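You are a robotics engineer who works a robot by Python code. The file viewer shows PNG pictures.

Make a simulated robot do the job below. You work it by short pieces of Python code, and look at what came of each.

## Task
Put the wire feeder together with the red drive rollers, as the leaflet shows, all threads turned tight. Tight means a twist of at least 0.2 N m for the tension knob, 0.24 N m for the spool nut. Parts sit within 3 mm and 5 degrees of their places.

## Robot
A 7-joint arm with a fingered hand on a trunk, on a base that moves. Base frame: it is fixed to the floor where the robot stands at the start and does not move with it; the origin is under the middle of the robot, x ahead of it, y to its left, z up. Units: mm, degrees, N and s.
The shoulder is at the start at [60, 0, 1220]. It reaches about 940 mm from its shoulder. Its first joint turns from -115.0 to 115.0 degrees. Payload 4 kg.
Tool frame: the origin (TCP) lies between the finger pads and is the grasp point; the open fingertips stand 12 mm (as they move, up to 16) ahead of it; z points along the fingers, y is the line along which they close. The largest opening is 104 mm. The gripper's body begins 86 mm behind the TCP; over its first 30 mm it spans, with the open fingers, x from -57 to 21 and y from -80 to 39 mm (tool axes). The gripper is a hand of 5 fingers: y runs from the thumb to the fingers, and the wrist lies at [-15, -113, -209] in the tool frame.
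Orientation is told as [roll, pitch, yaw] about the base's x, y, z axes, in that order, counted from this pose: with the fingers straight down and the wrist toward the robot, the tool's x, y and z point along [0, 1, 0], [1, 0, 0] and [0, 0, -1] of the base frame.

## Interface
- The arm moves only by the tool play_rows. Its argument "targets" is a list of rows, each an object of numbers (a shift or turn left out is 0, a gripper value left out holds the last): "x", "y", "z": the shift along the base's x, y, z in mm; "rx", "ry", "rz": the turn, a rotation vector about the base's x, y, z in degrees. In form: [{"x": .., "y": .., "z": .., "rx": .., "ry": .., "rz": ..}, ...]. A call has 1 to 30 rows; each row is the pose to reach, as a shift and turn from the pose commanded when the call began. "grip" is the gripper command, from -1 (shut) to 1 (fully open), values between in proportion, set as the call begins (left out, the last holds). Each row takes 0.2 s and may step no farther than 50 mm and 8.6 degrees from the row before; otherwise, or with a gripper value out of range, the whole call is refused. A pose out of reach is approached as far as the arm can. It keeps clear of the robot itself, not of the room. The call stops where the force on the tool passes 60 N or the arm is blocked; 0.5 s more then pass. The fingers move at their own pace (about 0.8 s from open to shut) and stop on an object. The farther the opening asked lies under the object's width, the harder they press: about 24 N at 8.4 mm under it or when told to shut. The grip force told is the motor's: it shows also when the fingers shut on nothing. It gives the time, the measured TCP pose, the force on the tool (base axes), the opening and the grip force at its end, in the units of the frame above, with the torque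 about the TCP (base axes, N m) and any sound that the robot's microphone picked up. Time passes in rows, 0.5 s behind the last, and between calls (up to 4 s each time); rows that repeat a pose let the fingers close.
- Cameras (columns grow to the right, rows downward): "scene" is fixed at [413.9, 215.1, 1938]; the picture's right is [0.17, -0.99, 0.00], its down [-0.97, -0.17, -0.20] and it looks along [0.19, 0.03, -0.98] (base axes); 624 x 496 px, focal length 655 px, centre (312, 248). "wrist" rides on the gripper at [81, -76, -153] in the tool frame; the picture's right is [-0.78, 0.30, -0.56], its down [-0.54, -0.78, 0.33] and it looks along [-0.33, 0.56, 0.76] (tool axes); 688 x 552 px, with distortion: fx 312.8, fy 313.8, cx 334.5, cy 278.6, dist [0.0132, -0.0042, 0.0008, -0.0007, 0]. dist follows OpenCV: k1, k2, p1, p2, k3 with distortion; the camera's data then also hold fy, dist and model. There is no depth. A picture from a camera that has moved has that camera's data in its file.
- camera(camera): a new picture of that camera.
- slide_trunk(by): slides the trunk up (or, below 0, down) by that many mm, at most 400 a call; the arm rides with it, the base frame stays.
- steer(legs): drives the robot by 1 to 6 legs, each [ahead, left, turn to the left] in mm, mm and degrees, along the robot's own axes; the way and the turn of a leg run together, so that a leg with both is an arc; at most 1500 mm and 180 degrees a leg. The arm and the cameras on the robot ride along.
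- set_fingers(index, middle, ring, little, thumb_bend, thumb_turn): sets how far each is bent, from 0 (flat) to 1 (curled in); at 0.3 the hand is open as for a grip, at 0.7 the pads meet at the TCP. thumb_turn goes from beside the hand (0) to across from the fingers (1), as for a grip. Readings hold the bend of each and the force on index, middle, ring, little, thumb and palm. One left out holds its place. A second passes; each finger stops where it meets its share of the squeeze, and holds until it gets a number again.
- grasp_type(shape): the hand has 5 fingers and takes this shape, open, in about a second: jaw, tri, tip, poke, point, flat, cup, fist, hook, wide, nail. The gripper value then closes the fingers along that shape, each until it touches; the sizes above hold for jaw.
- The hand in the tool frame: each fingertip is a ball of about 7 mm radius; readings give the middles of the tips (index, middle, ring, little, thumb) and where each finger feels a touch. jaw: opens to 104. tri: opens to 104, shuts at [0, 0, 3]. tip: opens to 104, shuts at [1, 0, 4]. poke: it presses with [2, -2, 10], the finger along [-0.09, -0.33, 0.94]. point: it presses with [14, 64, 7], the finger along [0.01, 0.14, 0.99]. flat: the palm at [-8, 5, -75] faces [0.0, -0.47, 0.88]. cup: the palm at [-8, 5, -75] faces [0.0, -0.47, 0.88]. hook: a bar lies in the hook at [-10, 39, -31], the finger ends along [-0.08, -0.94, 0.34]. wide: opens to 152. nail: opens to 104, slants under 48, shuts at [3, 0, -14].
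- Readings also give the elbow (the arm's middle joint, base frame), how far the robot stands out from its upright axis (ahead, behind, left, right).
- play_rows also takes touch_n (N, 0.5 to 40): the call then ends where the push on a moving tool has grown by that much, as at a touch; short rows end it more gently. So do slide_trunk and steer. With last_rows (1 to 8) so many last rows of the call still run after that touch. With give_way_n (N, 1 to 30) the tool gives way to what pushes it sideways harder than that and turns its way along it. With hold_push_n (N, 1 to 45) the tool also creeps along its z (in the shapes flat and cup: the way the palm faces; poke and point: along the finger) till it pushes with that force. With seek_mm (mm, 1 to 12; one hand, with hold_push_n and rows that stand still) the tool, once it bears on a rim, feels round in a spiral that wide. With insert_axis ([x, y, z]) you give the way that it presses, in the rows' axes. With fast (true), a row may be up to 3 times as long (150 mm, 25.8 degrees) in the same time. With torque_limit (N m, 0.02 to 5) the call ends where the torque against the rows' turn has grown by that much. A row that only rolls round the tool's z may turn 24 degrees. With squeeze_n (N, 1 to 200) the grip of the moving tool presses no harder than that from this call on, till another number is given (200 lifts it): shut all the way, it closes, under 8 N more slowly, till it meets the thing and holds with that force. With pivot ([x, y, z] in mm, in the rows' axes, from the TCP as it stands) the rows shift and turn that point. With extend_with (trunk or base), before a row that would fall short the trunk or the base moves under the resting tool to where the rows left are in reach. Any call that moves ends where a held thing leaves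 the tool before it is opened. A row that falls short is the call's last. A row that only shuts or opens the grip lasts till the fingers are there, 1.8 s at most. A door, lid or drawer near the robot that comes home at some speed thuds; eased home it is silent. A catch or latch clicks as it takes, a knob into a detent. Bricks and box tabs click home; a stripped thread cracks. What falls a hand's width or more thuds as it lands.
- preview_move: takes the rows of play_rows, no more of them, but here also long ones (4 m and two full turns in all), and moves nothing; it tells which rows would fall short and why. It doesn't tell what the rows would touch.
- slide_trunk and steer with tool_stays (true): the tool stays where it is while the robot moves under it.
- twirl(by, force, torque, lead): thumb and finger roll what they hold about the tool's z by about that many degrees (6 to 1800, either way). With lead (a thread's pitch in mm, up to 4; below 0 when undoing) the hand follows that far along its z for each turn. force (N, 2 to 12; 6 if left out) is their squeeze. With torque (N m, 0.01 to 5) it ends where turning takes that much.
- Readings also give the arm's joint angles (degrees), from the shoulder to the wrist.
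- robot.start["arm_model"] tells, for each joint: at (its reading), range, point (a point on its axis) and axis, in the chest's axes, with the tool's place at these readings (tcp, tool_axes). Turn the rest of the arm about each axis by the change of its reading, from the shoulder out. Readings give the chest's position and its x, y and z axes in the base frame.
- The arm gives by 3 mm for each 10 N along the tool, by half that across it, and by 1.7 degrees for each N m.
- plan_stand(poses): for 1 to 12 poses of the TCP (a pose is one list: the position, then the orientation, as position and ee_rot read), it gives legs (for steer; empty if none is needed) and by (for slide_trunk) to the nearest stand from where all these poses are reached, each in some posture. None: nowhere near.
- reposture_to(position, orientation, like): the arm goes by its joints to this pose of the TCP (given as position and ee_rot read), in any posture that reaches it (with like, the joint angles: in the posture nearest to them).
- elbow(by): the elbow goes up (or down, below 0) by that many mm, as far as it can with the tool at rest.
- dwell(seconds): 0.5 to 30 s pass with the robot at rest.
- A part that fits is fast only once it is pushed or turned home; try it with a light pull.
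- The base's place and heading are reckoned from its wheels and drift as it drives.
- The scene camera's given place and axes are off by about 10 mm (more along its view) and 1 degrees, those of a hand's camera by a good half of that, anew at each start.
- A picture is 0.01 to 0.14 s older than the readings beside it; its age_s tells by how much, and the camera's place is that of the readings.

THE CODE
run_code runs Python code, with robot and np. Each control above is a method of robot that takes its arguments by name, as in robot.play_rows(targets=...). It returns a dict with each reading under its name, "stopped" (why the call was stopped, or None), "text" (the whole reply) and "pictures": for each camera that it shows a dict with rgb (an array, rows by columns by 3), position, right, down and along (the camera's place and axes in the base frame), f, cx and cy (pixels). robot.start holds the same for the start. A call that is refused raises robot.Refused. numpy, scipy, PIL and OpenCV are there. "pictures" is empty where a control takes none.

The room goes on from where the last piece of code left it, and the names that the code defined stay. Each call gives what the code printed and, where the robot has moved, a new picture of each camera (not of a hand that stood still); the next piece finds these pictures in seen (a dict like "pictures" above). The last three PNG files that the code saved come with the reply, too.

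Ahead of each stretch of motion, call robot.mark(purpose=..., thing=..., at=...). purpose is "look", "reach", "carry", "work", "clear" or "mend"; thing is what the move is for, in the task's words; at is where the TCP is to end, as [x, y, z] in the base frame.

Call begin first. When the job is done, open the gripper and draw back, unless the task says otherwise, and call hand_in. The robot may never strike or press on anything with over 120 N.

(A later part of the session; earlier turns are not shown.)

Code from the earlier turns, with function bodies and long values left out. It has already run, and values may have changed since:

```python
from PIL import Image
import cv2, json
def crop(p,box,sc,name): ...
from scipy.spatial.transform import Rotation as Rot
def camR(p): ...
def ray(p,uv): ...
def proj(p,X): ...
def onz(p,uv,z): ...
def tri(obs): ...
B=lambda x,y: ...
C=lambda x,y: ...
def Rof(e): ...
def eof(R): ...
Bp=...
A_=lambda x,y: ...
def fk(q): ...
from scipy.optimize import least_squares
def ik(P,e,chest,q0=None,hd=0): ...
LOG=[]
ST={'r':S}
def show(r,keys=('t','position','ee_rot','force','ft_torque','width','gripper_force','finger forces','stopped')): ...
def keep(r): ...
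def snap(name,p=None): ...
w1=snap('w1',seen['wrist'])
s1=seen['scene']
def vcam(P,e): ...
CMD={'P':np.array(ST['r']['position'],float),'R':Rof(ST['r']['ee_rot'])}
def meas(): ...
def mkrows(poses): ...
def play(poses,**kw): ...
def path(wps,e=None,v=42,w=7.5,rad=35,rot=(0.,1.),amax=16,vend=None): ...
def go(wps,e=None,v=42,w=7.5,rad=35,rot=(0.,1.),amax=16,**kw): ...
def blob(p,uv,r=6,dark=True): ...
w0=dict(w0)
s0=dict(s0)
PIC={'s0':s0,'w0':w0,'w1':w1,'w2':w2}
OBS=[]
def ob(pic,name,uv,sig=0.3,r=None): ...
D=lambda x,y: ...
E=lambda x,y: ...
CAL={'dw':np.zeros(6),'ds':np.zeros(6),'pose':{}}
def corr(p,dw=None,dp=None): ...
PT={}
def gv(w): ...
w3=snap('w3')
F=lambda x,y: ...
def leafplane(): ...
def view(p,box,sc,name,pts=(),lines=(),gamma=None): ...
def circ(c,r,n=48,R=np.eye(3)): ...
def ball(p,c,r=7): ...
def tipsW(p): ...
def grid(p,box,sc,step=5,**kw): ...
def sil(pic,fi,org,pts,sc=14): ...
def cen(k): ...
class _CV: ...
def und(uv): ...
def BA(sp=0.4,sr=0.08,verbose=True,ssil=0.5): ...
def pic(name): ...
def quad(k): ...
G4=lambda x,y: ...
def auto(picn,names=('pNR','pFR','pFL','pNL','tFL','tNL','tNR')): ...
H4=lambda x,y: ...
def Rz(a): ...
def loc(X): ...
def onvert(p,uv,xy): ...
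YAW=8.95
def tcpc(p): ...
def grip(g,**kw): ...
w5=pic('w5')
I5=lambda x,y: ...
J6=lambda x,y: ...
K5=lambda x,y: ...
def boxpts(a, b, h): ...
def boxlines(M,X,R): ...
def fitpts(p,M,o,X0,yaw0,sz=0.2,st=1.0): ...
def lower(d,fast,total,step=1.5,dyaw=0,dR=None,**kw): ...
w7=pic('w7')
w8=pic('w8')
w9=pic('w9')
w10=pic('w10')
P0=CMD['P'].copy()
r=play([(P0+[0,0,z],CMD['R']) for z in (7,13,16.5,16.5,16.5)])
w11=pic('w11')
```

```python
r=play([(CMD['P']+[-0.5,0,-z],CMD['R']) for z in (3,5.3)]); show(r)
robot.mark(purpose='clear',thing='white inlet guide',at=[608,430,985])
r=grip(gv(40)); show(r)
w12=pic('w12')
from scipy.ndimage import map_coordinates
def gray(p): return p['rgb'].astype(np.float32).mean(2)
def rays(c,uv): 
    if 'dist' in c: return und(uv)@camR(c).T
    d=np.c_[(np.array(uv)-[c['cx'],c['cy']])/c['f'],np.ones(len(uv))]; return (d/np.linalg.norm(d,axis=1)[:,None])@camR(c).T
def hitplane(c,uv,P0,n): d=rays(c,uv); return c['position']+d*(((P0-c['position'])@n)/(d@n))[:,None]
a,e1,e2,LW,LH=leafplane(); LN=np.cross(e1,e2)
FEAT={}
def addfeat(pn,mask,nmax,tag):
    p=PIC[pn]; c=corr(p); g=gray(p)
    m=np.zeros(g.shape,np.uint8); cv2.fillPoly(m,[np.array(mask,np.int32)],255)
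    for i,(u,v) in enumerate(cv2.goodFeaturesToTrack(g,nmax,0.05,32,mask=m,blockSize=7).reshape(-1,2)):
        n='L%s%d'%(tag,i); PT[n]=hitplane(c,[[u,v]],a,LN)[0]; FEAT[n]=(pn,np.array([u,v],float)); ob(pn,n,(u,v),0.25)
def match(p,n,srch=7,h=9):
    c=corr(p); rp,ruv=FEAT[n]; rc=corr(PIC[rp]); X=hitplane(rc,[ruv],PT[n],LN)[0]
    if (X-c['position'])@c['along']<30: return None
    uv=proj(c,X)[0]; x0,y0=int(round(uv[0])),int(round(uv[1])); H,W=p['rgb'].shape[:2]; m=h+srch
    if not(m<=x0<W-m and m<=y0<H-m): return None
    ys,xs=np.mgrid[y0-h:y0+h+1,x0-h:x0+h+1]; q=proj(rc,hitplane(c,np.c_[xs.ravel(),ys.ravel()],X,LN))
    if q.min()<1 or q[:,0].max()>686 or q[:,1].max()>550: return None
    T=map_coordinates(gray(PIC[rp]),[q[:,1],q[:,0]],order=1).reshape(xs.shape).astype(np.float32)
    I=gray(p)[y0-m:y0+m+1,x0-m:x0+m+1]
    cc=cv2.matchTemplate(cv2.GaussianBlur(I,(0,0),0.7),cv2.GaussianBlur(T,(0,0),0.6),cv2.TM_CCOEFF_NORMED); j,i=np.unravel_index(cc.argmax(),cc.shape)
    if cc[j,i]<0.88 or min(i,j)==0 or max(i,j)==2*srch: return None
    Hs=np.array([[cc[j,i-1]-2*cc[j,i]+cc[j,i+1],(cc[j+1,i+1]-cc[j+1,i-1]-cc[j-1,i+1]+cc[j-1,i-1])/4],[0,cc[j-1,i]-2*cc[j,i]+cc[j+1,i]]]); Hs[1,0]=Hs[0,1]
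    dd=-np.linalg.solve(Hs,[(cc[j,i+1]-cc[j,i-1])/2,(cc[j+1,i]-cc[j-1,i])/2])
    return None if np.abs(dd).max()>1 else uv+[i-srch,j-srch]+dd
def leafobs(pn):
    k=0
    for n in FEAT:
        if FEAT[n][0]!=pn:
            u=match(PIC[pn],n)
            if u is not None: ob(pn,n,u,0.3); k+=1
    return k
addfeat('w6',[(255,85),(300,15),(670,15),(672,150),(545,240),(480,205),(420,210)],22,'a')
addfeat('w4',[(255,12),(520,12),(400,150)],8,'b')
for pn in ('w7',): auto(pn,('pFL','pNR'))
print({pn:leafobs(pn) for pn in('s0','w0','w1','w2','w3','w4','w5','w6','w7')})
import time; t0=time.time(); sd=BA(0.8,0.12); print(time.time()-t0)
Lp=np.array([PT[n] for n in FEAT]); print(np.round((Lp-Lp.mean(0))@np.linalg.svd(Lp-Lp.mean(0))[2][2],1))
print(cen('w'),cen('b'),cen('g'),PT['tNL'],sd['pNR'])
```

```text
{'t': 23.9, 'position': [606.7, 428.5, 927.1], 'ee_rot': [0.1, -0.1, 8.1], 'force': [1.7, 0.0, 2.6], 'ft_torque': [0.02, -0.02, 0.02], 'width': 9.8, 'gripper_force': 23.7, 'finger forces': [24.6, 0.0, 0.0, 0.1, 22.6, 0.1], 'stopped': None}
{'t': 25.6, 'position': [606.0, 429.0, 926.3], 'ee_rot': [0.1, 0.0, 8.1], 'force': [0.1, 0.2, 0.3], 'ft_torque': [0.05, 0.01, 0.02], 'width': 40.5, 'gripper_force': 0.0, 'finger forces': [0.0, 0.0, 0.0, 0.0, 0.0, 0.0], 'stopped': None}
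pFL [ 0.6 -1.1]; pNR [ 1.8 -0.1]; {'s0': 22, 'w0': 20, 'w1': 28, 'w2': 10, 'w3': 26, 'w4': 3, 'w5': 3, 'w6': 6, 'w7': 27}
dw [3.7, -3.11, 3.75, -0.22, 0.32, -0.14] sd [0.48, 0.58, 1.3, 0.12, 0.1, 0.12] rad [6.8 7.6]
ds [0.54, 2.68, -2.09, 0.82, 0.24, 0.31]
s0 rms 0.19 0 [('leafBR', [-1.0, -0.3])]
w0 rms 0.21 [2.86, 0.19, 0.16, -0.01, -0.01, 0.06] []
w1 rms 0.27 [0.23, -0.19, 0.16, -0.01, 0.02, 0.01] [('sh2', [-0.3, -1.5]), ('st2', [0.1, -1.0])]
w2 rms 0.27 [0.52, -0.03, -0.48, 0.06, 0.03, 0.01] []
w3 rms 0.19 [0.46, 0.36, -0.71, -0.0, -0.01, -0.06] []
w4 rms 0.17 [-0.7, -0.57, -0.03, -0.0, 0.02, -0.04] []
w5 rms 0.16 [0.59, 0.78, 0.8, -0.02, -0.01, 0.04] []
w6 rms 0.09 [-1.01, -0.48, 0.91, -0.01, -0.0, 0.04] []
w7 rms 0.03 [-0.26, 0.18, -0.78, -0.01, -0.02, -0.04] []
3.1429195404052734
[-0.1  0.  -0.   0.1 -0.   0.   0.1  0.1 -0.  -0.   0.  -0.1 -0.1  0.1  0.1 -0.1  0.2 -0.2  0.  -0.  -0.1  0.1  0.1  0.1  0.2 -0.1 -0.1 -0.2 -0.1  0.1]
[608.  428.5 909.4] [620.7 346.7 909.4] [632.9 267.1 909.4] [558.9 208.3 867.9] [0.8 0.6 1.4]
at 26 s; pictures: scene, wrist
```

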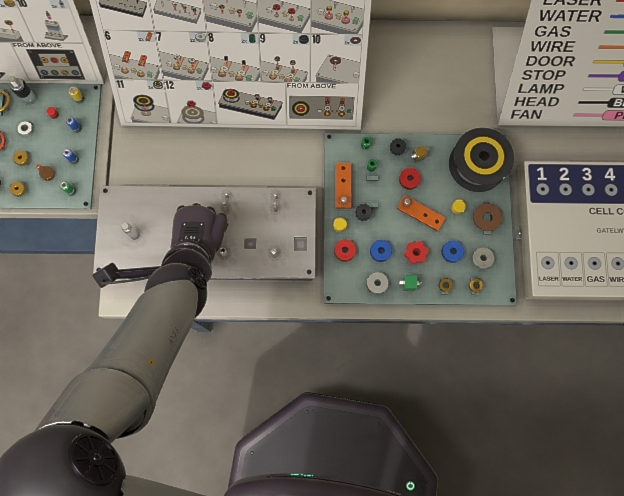

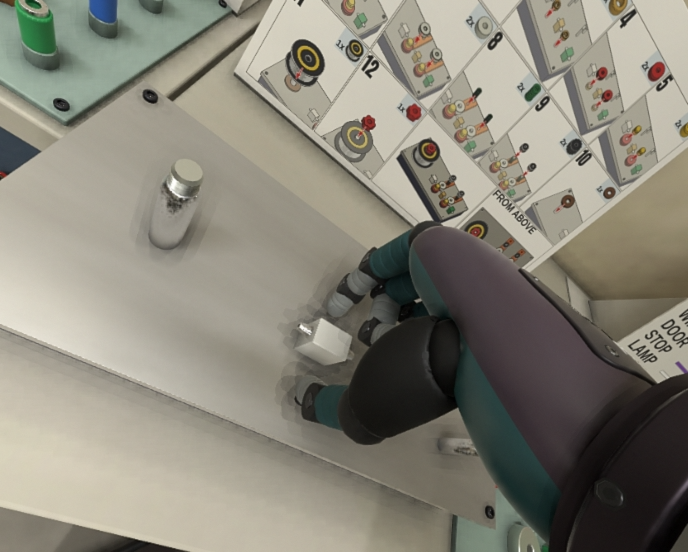

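```python
ZT=PT['tNL'][2]-1.3; ZP=cen('b')[2]
SCREWS=('pNR','pFR','pFL','pNL','tFL','tNL','tNR')
def screwobs(pn,tol=4.5):
    p=PIC[pn]; c=corr(p); g=gray(p); k=[]
    for n in SCREWS:
        if (PT[n]-c['position'])@c['along']<40: continue
        uv=proj(c,PT[n])[0]; d=(PT[n]-c['position'])@c['along']; r0=3.7*313/d; r=int(np.ceil(r0*1.7))+1
        if not(r+5<uv[0]<683-r and r+5<uv[1]<547-r): continue
        try: u=np.array(blob(p,uv,r))
        except Exception: continue
        if not np.isfinite(u).all() or np.linalg.norm(u-uv)>tol: continue
        t=np.linspace(0,2*np.pi,24,endpoint=False)
        ring=map_coordinates(g,[u[1]+r*np.sin(t),u[0]+r*np.cos(t)],order=1); inn=map_coordinates(g,[u[1]+.45*r0*np.sin(t),u[0]+.45*r0*np.cos(t)],order=1)
        if np.percentile(ring,8)>1.5*np.median(inn): ob(pn,n,u,0.3); k.append(n)
    return k
def solvepose(pn):
    p=PIC[pn]; oo=[o for o in OBS if o[0]==pn and o[1] in PT]
    if not oo: return 0
    X=np.array([PT[o[1]] for o in oo]); uv=np.array([o[2] for o in oo]); sg=np.array([o[3] for o in oo])[:,None]
    f=lambda d:np.r_[d/[.8,.8,.8,.05,.05,.05],((proj(corr(p,dp=d),X)-uv)/sg).ravel()]
    r=least_squares(f,np.zeros(6),loss='soft_l1',f_scale=2.); CAL['pose'][pn]=r.x
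    return float(np.sqrt(((r.fun[6:].reshape(-1,2)*sg)**2).mean()))
def look(name=None):
    name=name or 'w%d'%(len(LOG)+1); p=pic(name)
    leafobs(name); screwobs(name); solvepose(name); k=leafobs(name); s=screwobs(name,2.5); rms=solvepose(name)
    P,R=tcpc(p); p['P'],p['R'],p['cmd']=P,R,CMD['P'].copy()
    print(name,'leaf',k,s,'rms %.2f'%rms,'TCP',P,'-cmd',P-CMD['P'],'ee',eof(R)); return p
def edgepts(p,curve,srch=2.5,col=None,minc=6,skip=None):
    """nearest colour edge across a projected curve: returns index, pixel, normal, strength"""
    c=corr(p); uv=proj(c,curve); t=np.gradient(uv,axis=0); nrm=np.c_[t[:,1],-t[:,0]]; nrm/=np.linalg.norm(nrm,axis=1)[:,None]+1e-9
    s=np.arange(-srch-.5,srch+.51,0.25); Q=uv[:,None]+s[None,:,None]*nrm[:,None]; H,W=p['rgb'].shape[:2]
    V=np.stack([map_coordinates(p['rgb'][...,k].astype(float),[Q[...,1],Q[...,0]],order=3,mode='nearest') for k in range(3)],-1)
    g=np.linalg.norm(V[:,4:]-V[:,:-4],axis=2); ss=s[2:-2]; out=[]
    for i in range(len(uv)):
        if not(2<uv[i,0]<W-3 and 2<uv[i,1]<H-3) or (skip is not None and skip[i]): continue
        j=(g[i]*np.exp(-.5*(ss/srch)**2)).argmax()
        while 0<j<len(ss)-1 and max(g[i,j-1],g[i,j+1])>g[i,j]: j+=1 if g[i,j+1]>g[i,j-1] else -1
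        if 0<j<len(ss)-1 and g[i,j]>minc:
            d=ss[j]+0.25*0.5*(g[i,j-1]-g[i,j+1])/(g[i,j-1]-2*g[i,j]+g[i,j+1]-1e-9); out.append((i,uv[i]+d*nrm[i],nrm[i],g[i,j]))
    return out
def fitmodel(pics,model,x0,sig,srch=(3,2,1.3),minc=6):
    """model(x,p) gives the visible curves; their edges are fitted in all pics"""
    x=np.array(x0,float); x0=x.copy(); sig=np.array(sig,float)
    for sr in srch:
        data=[]
        for p in pics:
            c=corr(p)
            for k,cv in enumerate(model(x,c)):
                e=edgepts(p,cv,sr,minc=minc)
                if e: data.append((c,k,np.array([a[0] for a in e]),np.array([a[1] for a in e]),np.array([a[2] for a in e]),np.minimum(1,np.array([a[3] for a in e])/25)))
        def f(y):
            cache={}; res=[(y-x0)/sig]
            for c,k,ix,uv,n,w in data:
                if id(c) not in cache: cache[id(c)]=model(y,c)
                res.append(((proj(c,cache[id(c)][k][ix])-uv)*n).sum(1)*w/0.5)
            return np.concatenate(res)
        r=least_squares(f,x,loss='cauchy',f_scale=1.0,x_scale=sig); x=r.x
    e=np.abs(r.fun[len(x):])*0.5
    return x,(len(e),round(float(np.median(e)),2))
def arcs(C,r,h,c,R=np.eye(3),n=20):
    """outline of an upright cylinder (top middle C, height h): far arc of the top, near arc of the foot, near arc of the top"""
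    d=R.T@(np.array(C)-c['position']); a0=np.arctan2(d[1],d[0]); t=np.linspace(-1.35,1.35,n)
    A=lambda a,z:np.array(C)+np.c_[r*np.cos(a),r*np.sin(a),z+0*a]@R.T
    return [A(a0+t,0),A(a0+np.pi+t,-h),A(a0+np.pi+t,0)]
def ortho(p,z,c0,half,sc,yaw=None):
    yaw=YAW if yaw is None else yaw; hu,hv=(half,half) if np.isscalar(half) else half
    us,vs=np.meshgrid(hu-(np.arange(int(2*hu*sc))+.5)/sc,hv-(np.arange(int(2*hv*sc))+.5)/sc,indexing='ij')
    X=np.c_[us.ravel(),vs.ravel(),0*us.ravel()]@Rz(yaw).T+[c0[0],c0[1],z]; q=proj(corr(p),X).astype(np.float32).reshape(*us.shape,2)
    return cv2.remap(p['rgb'],q[...,0],q[...,1],cv2.INTER_CUBIC)
s1=dict(s1); s1['name']='s1'
T0={k:onz(corr(s0),B(*v),ZT+14) for k,v in Bp.items()}
for k in T0: print(k,T0[k])
Image.fromarray(ortho(w0,ZT+12,(715,85),160,4.2)).save('a.png')
view(w5,(320,130,520,310),7,'b.png',gamma=0.8)
view(w3,(290,405,520,552),6,'c.png',gamma=0.8)
```

```text
white [587.4 195.6 880.6]
green [605.   80.5 880.6]
brass [829.   92.8 880.6]
wash1 [610.4  22.7 880.6]
wash2 [618.5 -26.5 880.6]
red1 [641.5 194.3 880.6]
red2 [782.6 104.7 880.6]
cap1 [684.2 209.3 880.6]
cap2 [746.8  16.7 880.6]
arm1 [751.7 213.8 880.6]
arm2 [725.3  77.4 880.6]
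grey1 [596.5 133.6 880.6]
grey2 [666.3 -33.1 880.6]
spr1 [836.3 186.8 880.6]
spr2 [797.4 171.3 880.6]
knob1 [711.5 173.2 880.6]
knob2 [837.  132.4 880.6]
disc [735.9 -32.2 880.6]
spool [843.2 -14.9 880.6]
star [657.   78.  880.6]
at 26 s; pictures: a.png, b.png, c.png
```

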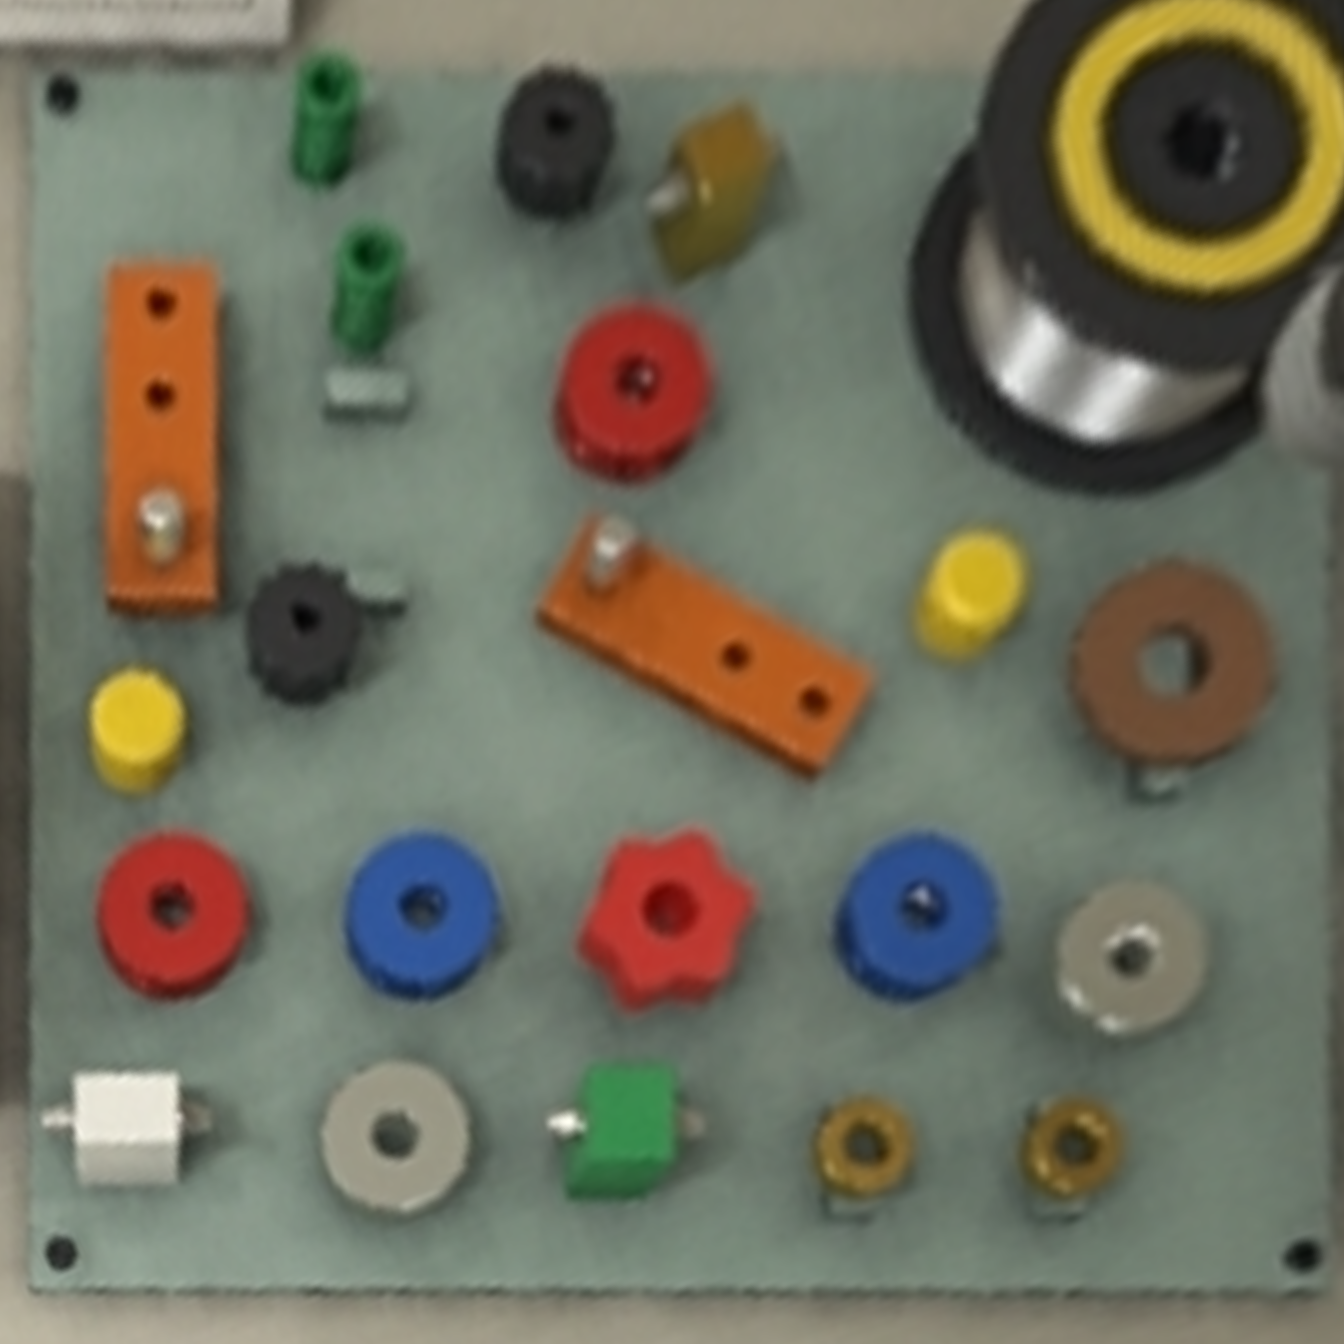

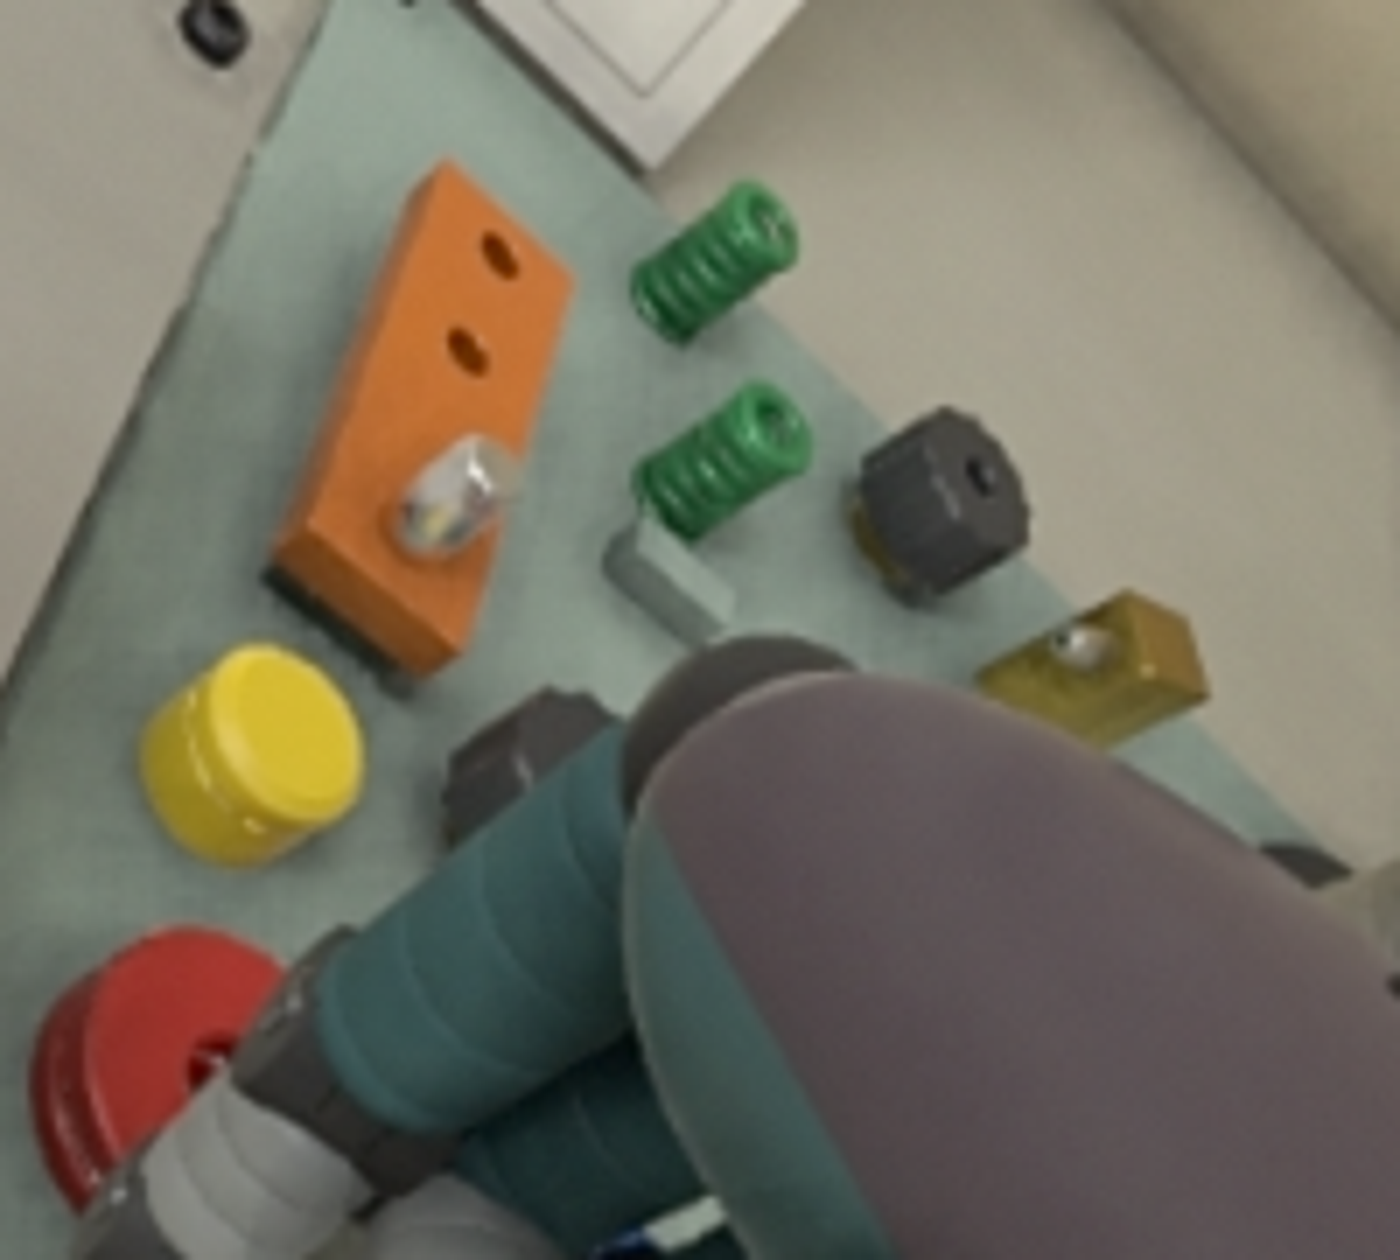

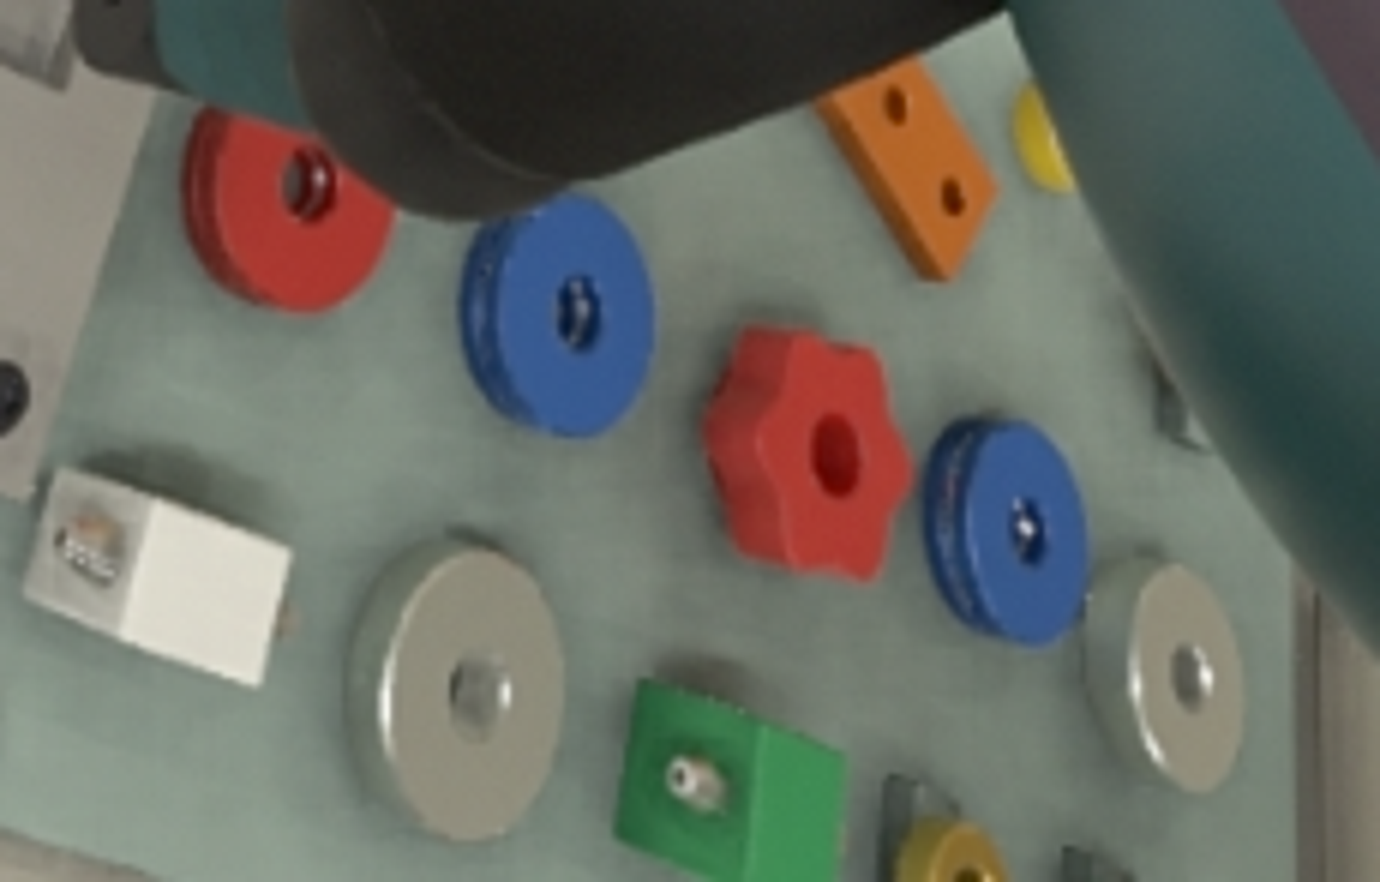

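```python
def seg(a,b,n=10,m=0.12): return np.array(a)+np.linspace(m,1-m,n)[:,None]*(np.array(b)-np.array(a))
def boxedges(dims,X,R,c,only=None):
    M={k:np.array(v)@R.T+X for k,v in boxpts(*dims).items()}
    d=R.T@(c['position']-X); vis={'F':d[0]>dims[0]/2,'N':d[0]<-dims[0]/2,'L':d[1]>dims[1]/2,'R':d[1]<-dims[1]/2}
    E_=[('FL','FR'),('FR','NR'),('NR','NL'),('NL','FL')]
    for s,(a,b) in dict(F=('fl','fr'),R=('fr','nr'),N=('nr','nl'),L=('nl','fl')).items():
        if vis[s]: E_.append((a,b))
    for k in('FL','FR','NR','NL'):
        if vis[k[0]] or vis[k[1]]: E_.append((k,k.lower()))
    return [seg(M[a],M[b]) for a,b in (only or E_)]
def boxmodel(dims,z,x0):
    fixed={}
    def m(x,c):
        X=np.array([x[0],x[1],z]); R=Rz(x[2])
        key=tuple(np.round(c['position']))
        if key not in fixed:
            d=R.T@(c['position']-X); vis={'F':d[0]>dims[0]/2+10,'N':d[0]<-dims[0]/2-10,'L':d[1]>dims[1]/2+10,'R':d[1]<-dims[1]/2-10}
            E_=[('FL','FR'),('FR','NR'),('NR','NL'),('NL','FL')]+[e for s,e in dict(F=('fl','fr'),R=('fr','nr'),N=('nr','nl'),L=('nl','fl')).items() if vis[s]]+[(k,k.lower()) for k in('FL','FR','NR','NL') if vis[k[0]] or vis[k[1]]]
            fixed[key]=E_
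        return boxedges(dims,X,R,c,fixed[key])
    return m
def tile(pics,C,half,lines,name,px=480,gamma=0.85,cols=3):
    ims=[]
    for p in pics:
        c=corr(p); uv=proj(c,C)[0]; hw=int(np.ceil(half*p['f']/((np.array(C)-c['position'])@c['along'])))
        im=view(p,(int(uv[0])-hw,int(uv[1])-hw,int(uv[0])+hw,int(uv[1])+hw),px/(2*hw)+1e-6,None,lines=lines(c),gamma=gamma); ims.append(im[:px,:px])
    while len(ims)%min(cols,len(ims)): ims.append(0*ims[0])
    k=min(cols,len(ims)); im=np.vstack([np.hstack(ims[i:i+k]) for i in range(0,len(ims),k)])
    if name: Image.fromarray(im).save(name)
    return im
Xb=onz(corr(s0),B(637,190),ZT+28); print(Xb)
mb=boxmodel((16,18,28),ZT,None); xb,q=fitmodel([s0,w0,w1,w5],mb,[Xb[0],Xb[1],YAW+33],[3,3,8]); print(xb,q)
tile([s0,w0,w1,w5],[xb[0],xb[1],ZT+14],26,lambda c:mb(xb,c),'a.png',cols=2,px=560)
Xg=onz(corr(s0),B(576,970),ZT+28); print(Xg)
mg=boxmodel((22,20,28),ZT,None); xg,q=fitmodel([s0,w0,w1,w3],mg,[Xg[0],Xg[1],YAW],[3,3,8]); print(xg,q)
tile([s0,w0,w1,w3],[xg[0],xg[1],ZT+14],26,lambda c:mg(xg,c),'b.png',cols=2,px=560)
```

```text
[826.6  93.7 894.6]
[826.8  94.4  36.5] (306, 0.22)
[603.9  81.4 894.6]
[603.7  80.9   9. ] (305, 0.25)
at 26 s; pictures: a.png, b.png
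```

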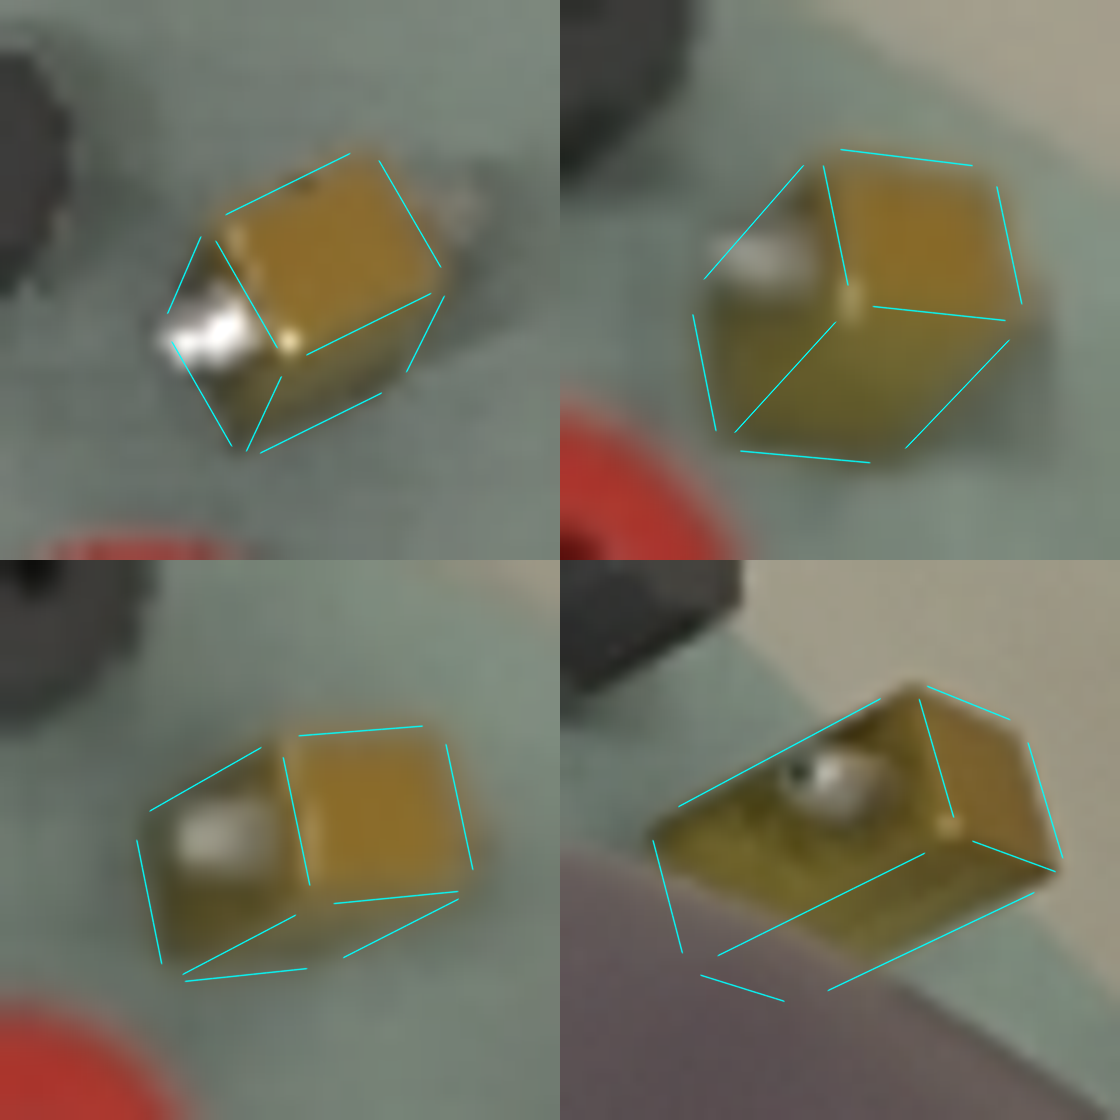

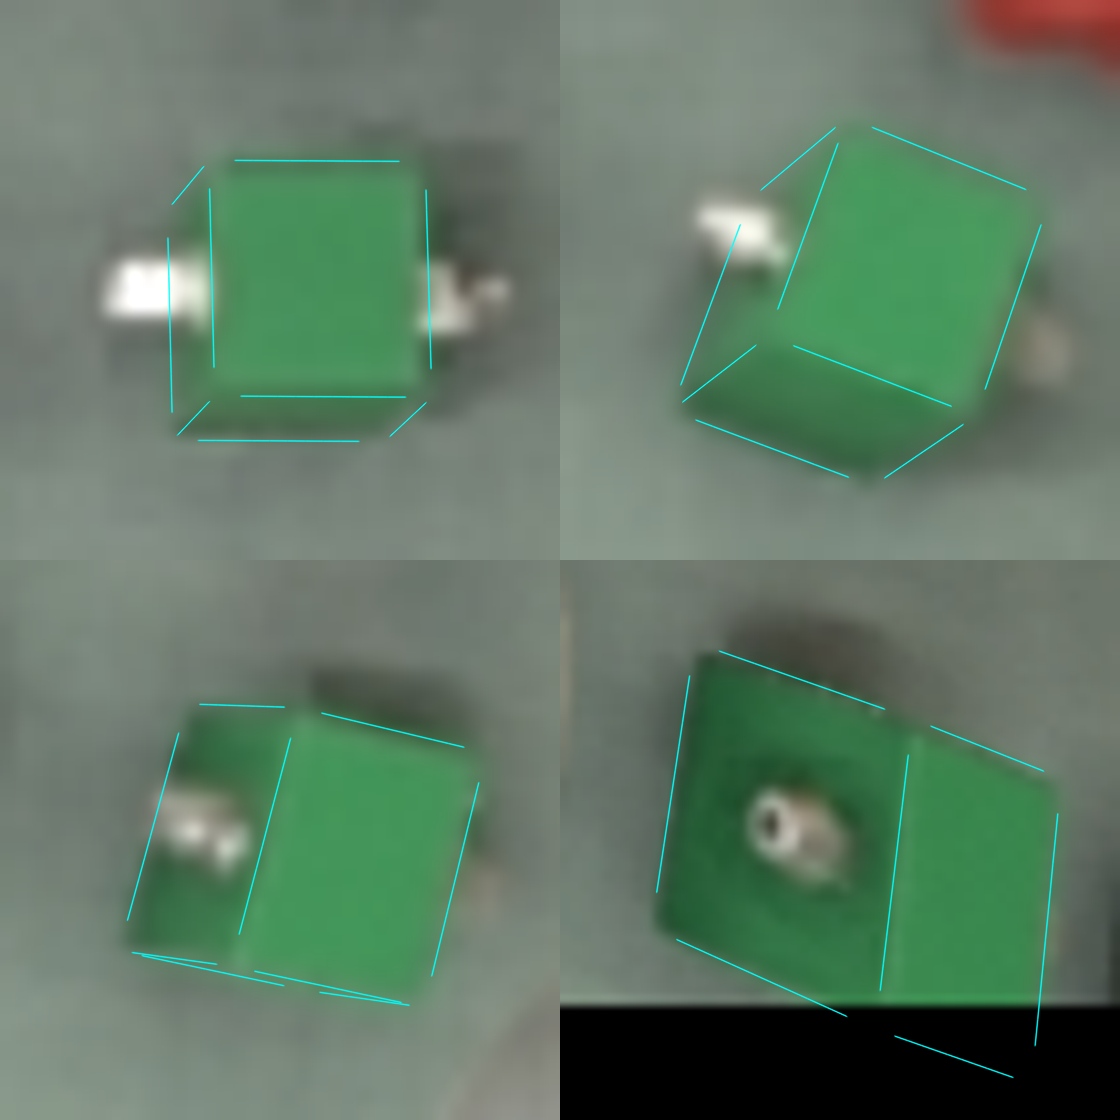

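```python
OFF=np.array([-1.2,-1.2,0.3])
t=np.array([xb[0],xb[1],920.])-OFF
robot.mark(purpose='reach',thing='brass middle guide',at=[xb[0],xb[1],891])
ps=path([CMD['P']+[0,0,55],[t[0],t[1],975],t],[0,0,xb[2]],rad=45,rot=(0.1,0.9)); print(len(ps),robot.preview_move(targets=mkrows(ps))['text'][:60])
r=play(ps,grip=gv(34)); show(r)
p=look()
x,q=fitmodel([p],mb,xb,[2,2,4]); print(x,q,'to go',x[:2]-p['P'][:2])
tile([p],[x[0],x[1],ZT+14],30,lambda c:mb(x,c),'a.png',px=800)
```

```text
15 every row is in reach
fingertips at the last pose, as now be
{'t': 29.8, 'position': [828.4, 94.9, 921.6], 'ee_rot': [0.3, 0.0, 36.5], 'force': [-0.4, -0.5, 0.3], 'ft_torque': [0.0, -0.02, 0.0], 'width': 33.5, 'gripper_force': 0.0, 'finger forces': [0.1, 0.0, 0.0, 0.0, 0.0, 0.1], 'stopped': None}
w13 leaf 7 ['tFL'] rms 0.48 TCP [827.1  96.  919.7] -cmd [-0.8  0.4  0. ] ee [ 0.4 -0.  36.5]
[827.3  94.   33.1] (69, 0.32) to go [ 0.2 -1.9]
at 30 s; pictures: scene, wrist, a.png
```

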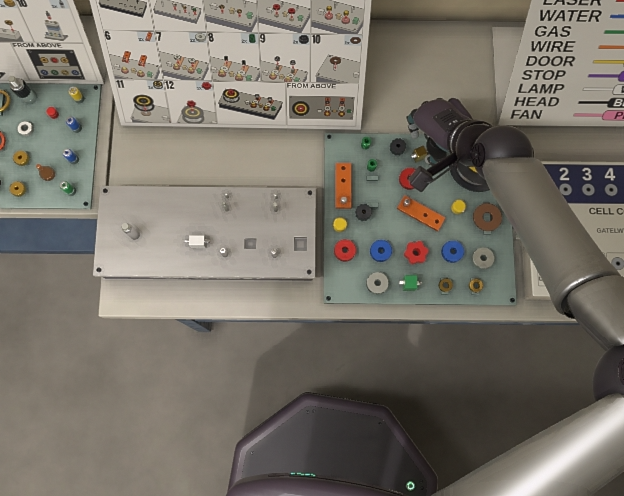

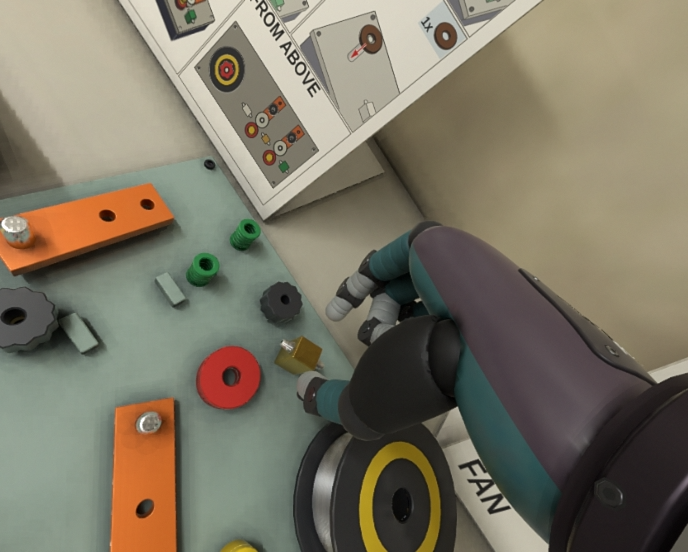

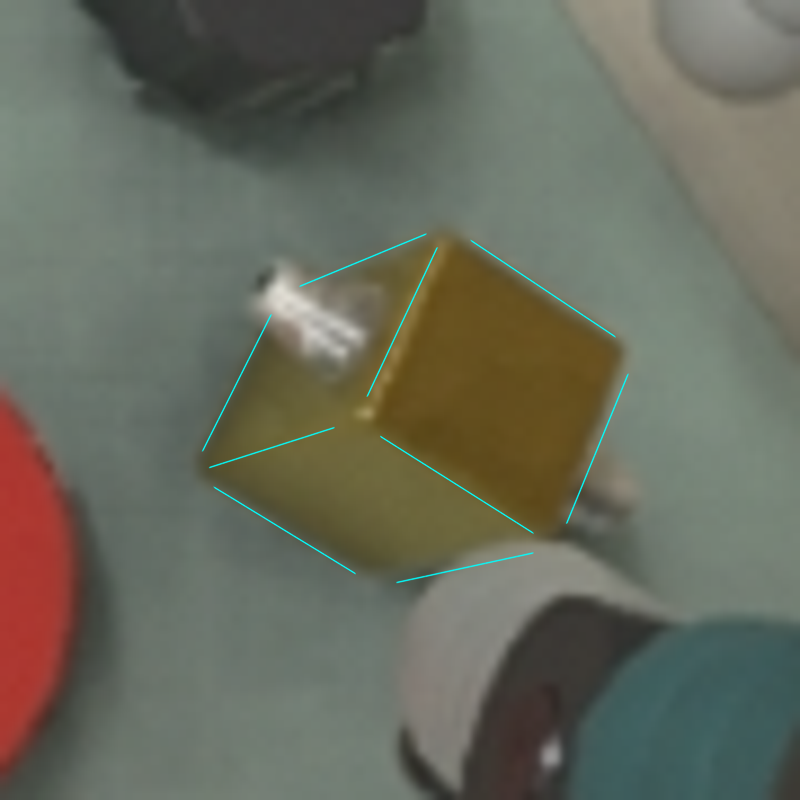

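```python
print(ST['r']['elbow'],ST['r']['joint angles'])
def pick(p,X,z,yaw,xo=0.7,g=-1,v=25,**kw):
    """from the hover of picture p down to the part at X (TCP height z) and shut"""
    R=Rof([0,0,yaw]); tgt=np.array([X[0],X[1],z])-R@[xo,0.3,0]
    t=CMD['P']+tgt-p['P']; e=np.array([eof(CMD['R'])[0],eof(CMD['R'])[1],yaw])
    mid=np.r_[t[:2],0.55*CMD['P'][2]+0.45*t[2]]
    r=go([mid,t],e,v=v,rad=8,rot=(0,0.6)); show(r)
    r=grip(g,**kw); show(r); print(r['fingertips'][0],r['fingertips'][1],r['fingertips'][4],r.get('touch')); return r
xb=np.array([x[0],x[1],33.4])
r=pick(p,xb,891,33.4)
pg=look()
def heldbox(dims,X0,yaw0,p,sz=0.1,tilt=1.5):
    E_=[('FL','FR'),('FR','NR'),('NL','FL'),('NR','NL'),('nl','fl'),('nr','nl'),('NL','nl'),('FL','fl')]
    def m(x,c):
        R=Rot.from_euler('xyz',x[3:],degrees=True).as_matrix(); cs=boxedges(dims,x[:3],R,c,E_)
        cs[1]=cs[1][:7]; cs[3]=cs[3][6:]; cs[5]=cs[5][6:]; return cs
    x,q=fitmodel([p],m,np.r_[X0,0,0,yaw0],[2,2,sz,tilt,tilt,3],srch=(2.5,1.6,1.2),minc=4); print('held',x,q); return x,m
xh,m=heldbox((16,18,28),[xb[0],xb[1],ZT],33.4,pg)
tile([pg],xh[:3]+[0,0,14],26,lambda c:m(xh,c),'a.png',px=800)
```

```text
[461.2, -108.1, 1292.2] [42.0, 77.9, 56.7, 74.8, -49.7, 27.2, -25.9]
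{'t': 30.9, 'position': [827.7, 93.4, 892.2], 'ee_rot': [0.2, 0.1, 33.8], 'force': [0.2, 0.2, -0.2], 'ft_torque': [0.02, -0.01, 0.0], 'width': 33.5, 'gripper_force': 0.0, 'finger forces': [0.1, 0.1, 0.0, 0.0, 0.0, 0.0], 'stopped': None}
{'t': 32.6, 'position': [827.6, 93.1, 891.9], 'ee_rot': [0.2, 0.1, 33.8], 'force': [0.8, 0.3, 0.1], 'ft_torque': [-0.02, -0.01, 0.01], 'width': 8.0, 'gripper_force': 24.2, 'finger forces': [24.0, 0.1, 0.0, 0.0, 24.1, 0.0], 'stopped': None}
[1.7, 10.6, 3.8] [-8.9, -2.9, -52.6] [-0.8, -12.4, 3.1] [[1.2, 7.6, 3.6], None, None, None, [-0.7, -8.1, 3.0]]
w14 leaf 3 ['tFL'] rms 0.83 TCP [826.1  93.7 891.3] -cmd [-2.2  0.8  0.4] ee [ 0.3  0.1 33.7]
held [825.2  93.2 866.6   2.5   1.9  38.4] (51, 0.21)
at 33 s; pictures: scene, wrist, a.png
```

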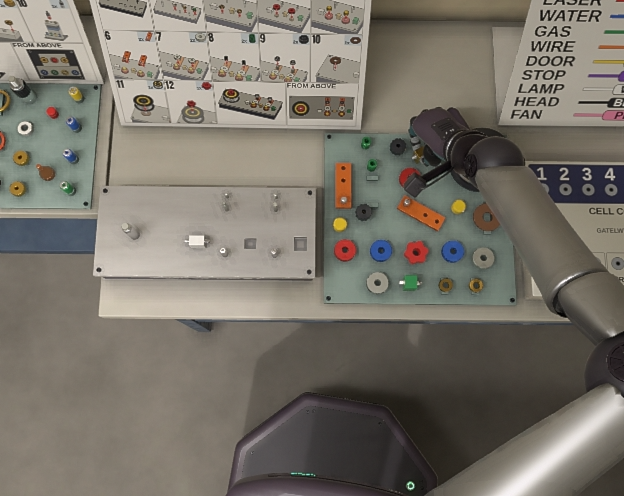

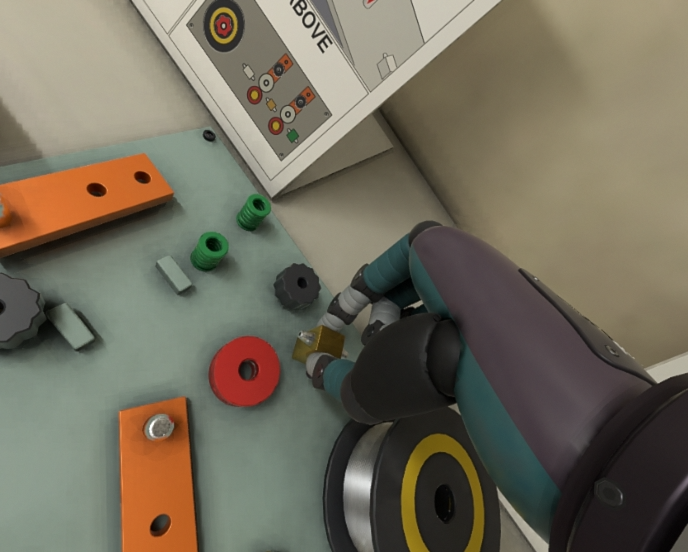

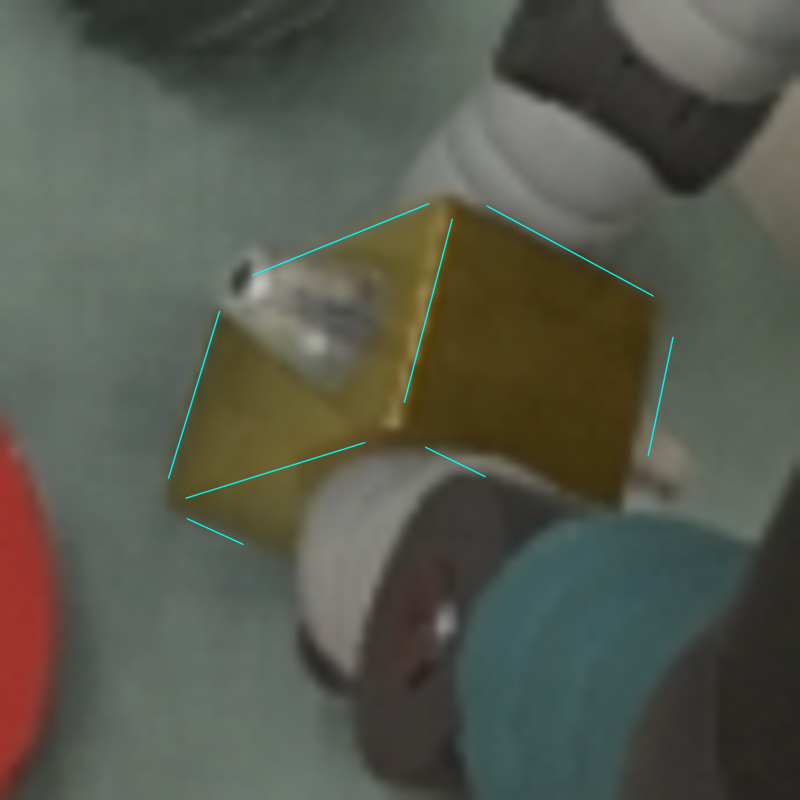

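```python
E13=[('FL','FR'),('FR','NR'),('NL','FL'),('NR','NL'),('nl','fl'),('nr','nl'),('NL','nl'),('FL','fl'),('NR','nr')]
def m13(x,c):
    cs=boxedges(x[3:6],np.array([x[0],x[1],ZT]),Rz(x[2]),c,E13); cs[4]=cs[4][:7]; cs[7]=cs[7][:6]; cs[8]=cs[8][5:]; return cs
x13,q=fitmodel([PIC['w13']],m13,[827.3,94,33.4,16,18,28],[2,2,3,1,1,1],srch=(2,1.5,1.2),minc=4); print(x13,q)
xh,m=heldbox(x13[3:6],[xb[0],xb[1],ZT],37,pg)
a=tile([pg],xh[:3]+[0,0,14],22,lambda c:m(xh,c),None,px=760,gamma=0.7); b=tile([PIC['w13']],xh[:3]+[0,0,14],22,lambda c:m13(x13,c),None,px=760,gamma=0.7)
Image.fromarray(np.hstack([a,b])).save('a.png')
view(pg,(170,0,420,200),6,'b.png')
```

```text
[826.9  94.2  33.4  15.3  16.6  28.7] (70, 0.17)
held [824.6  93.7 866.6   1.8   2.2  38.9] (61, 0.14)
at 33 s; pictures: a.png, b.png
```

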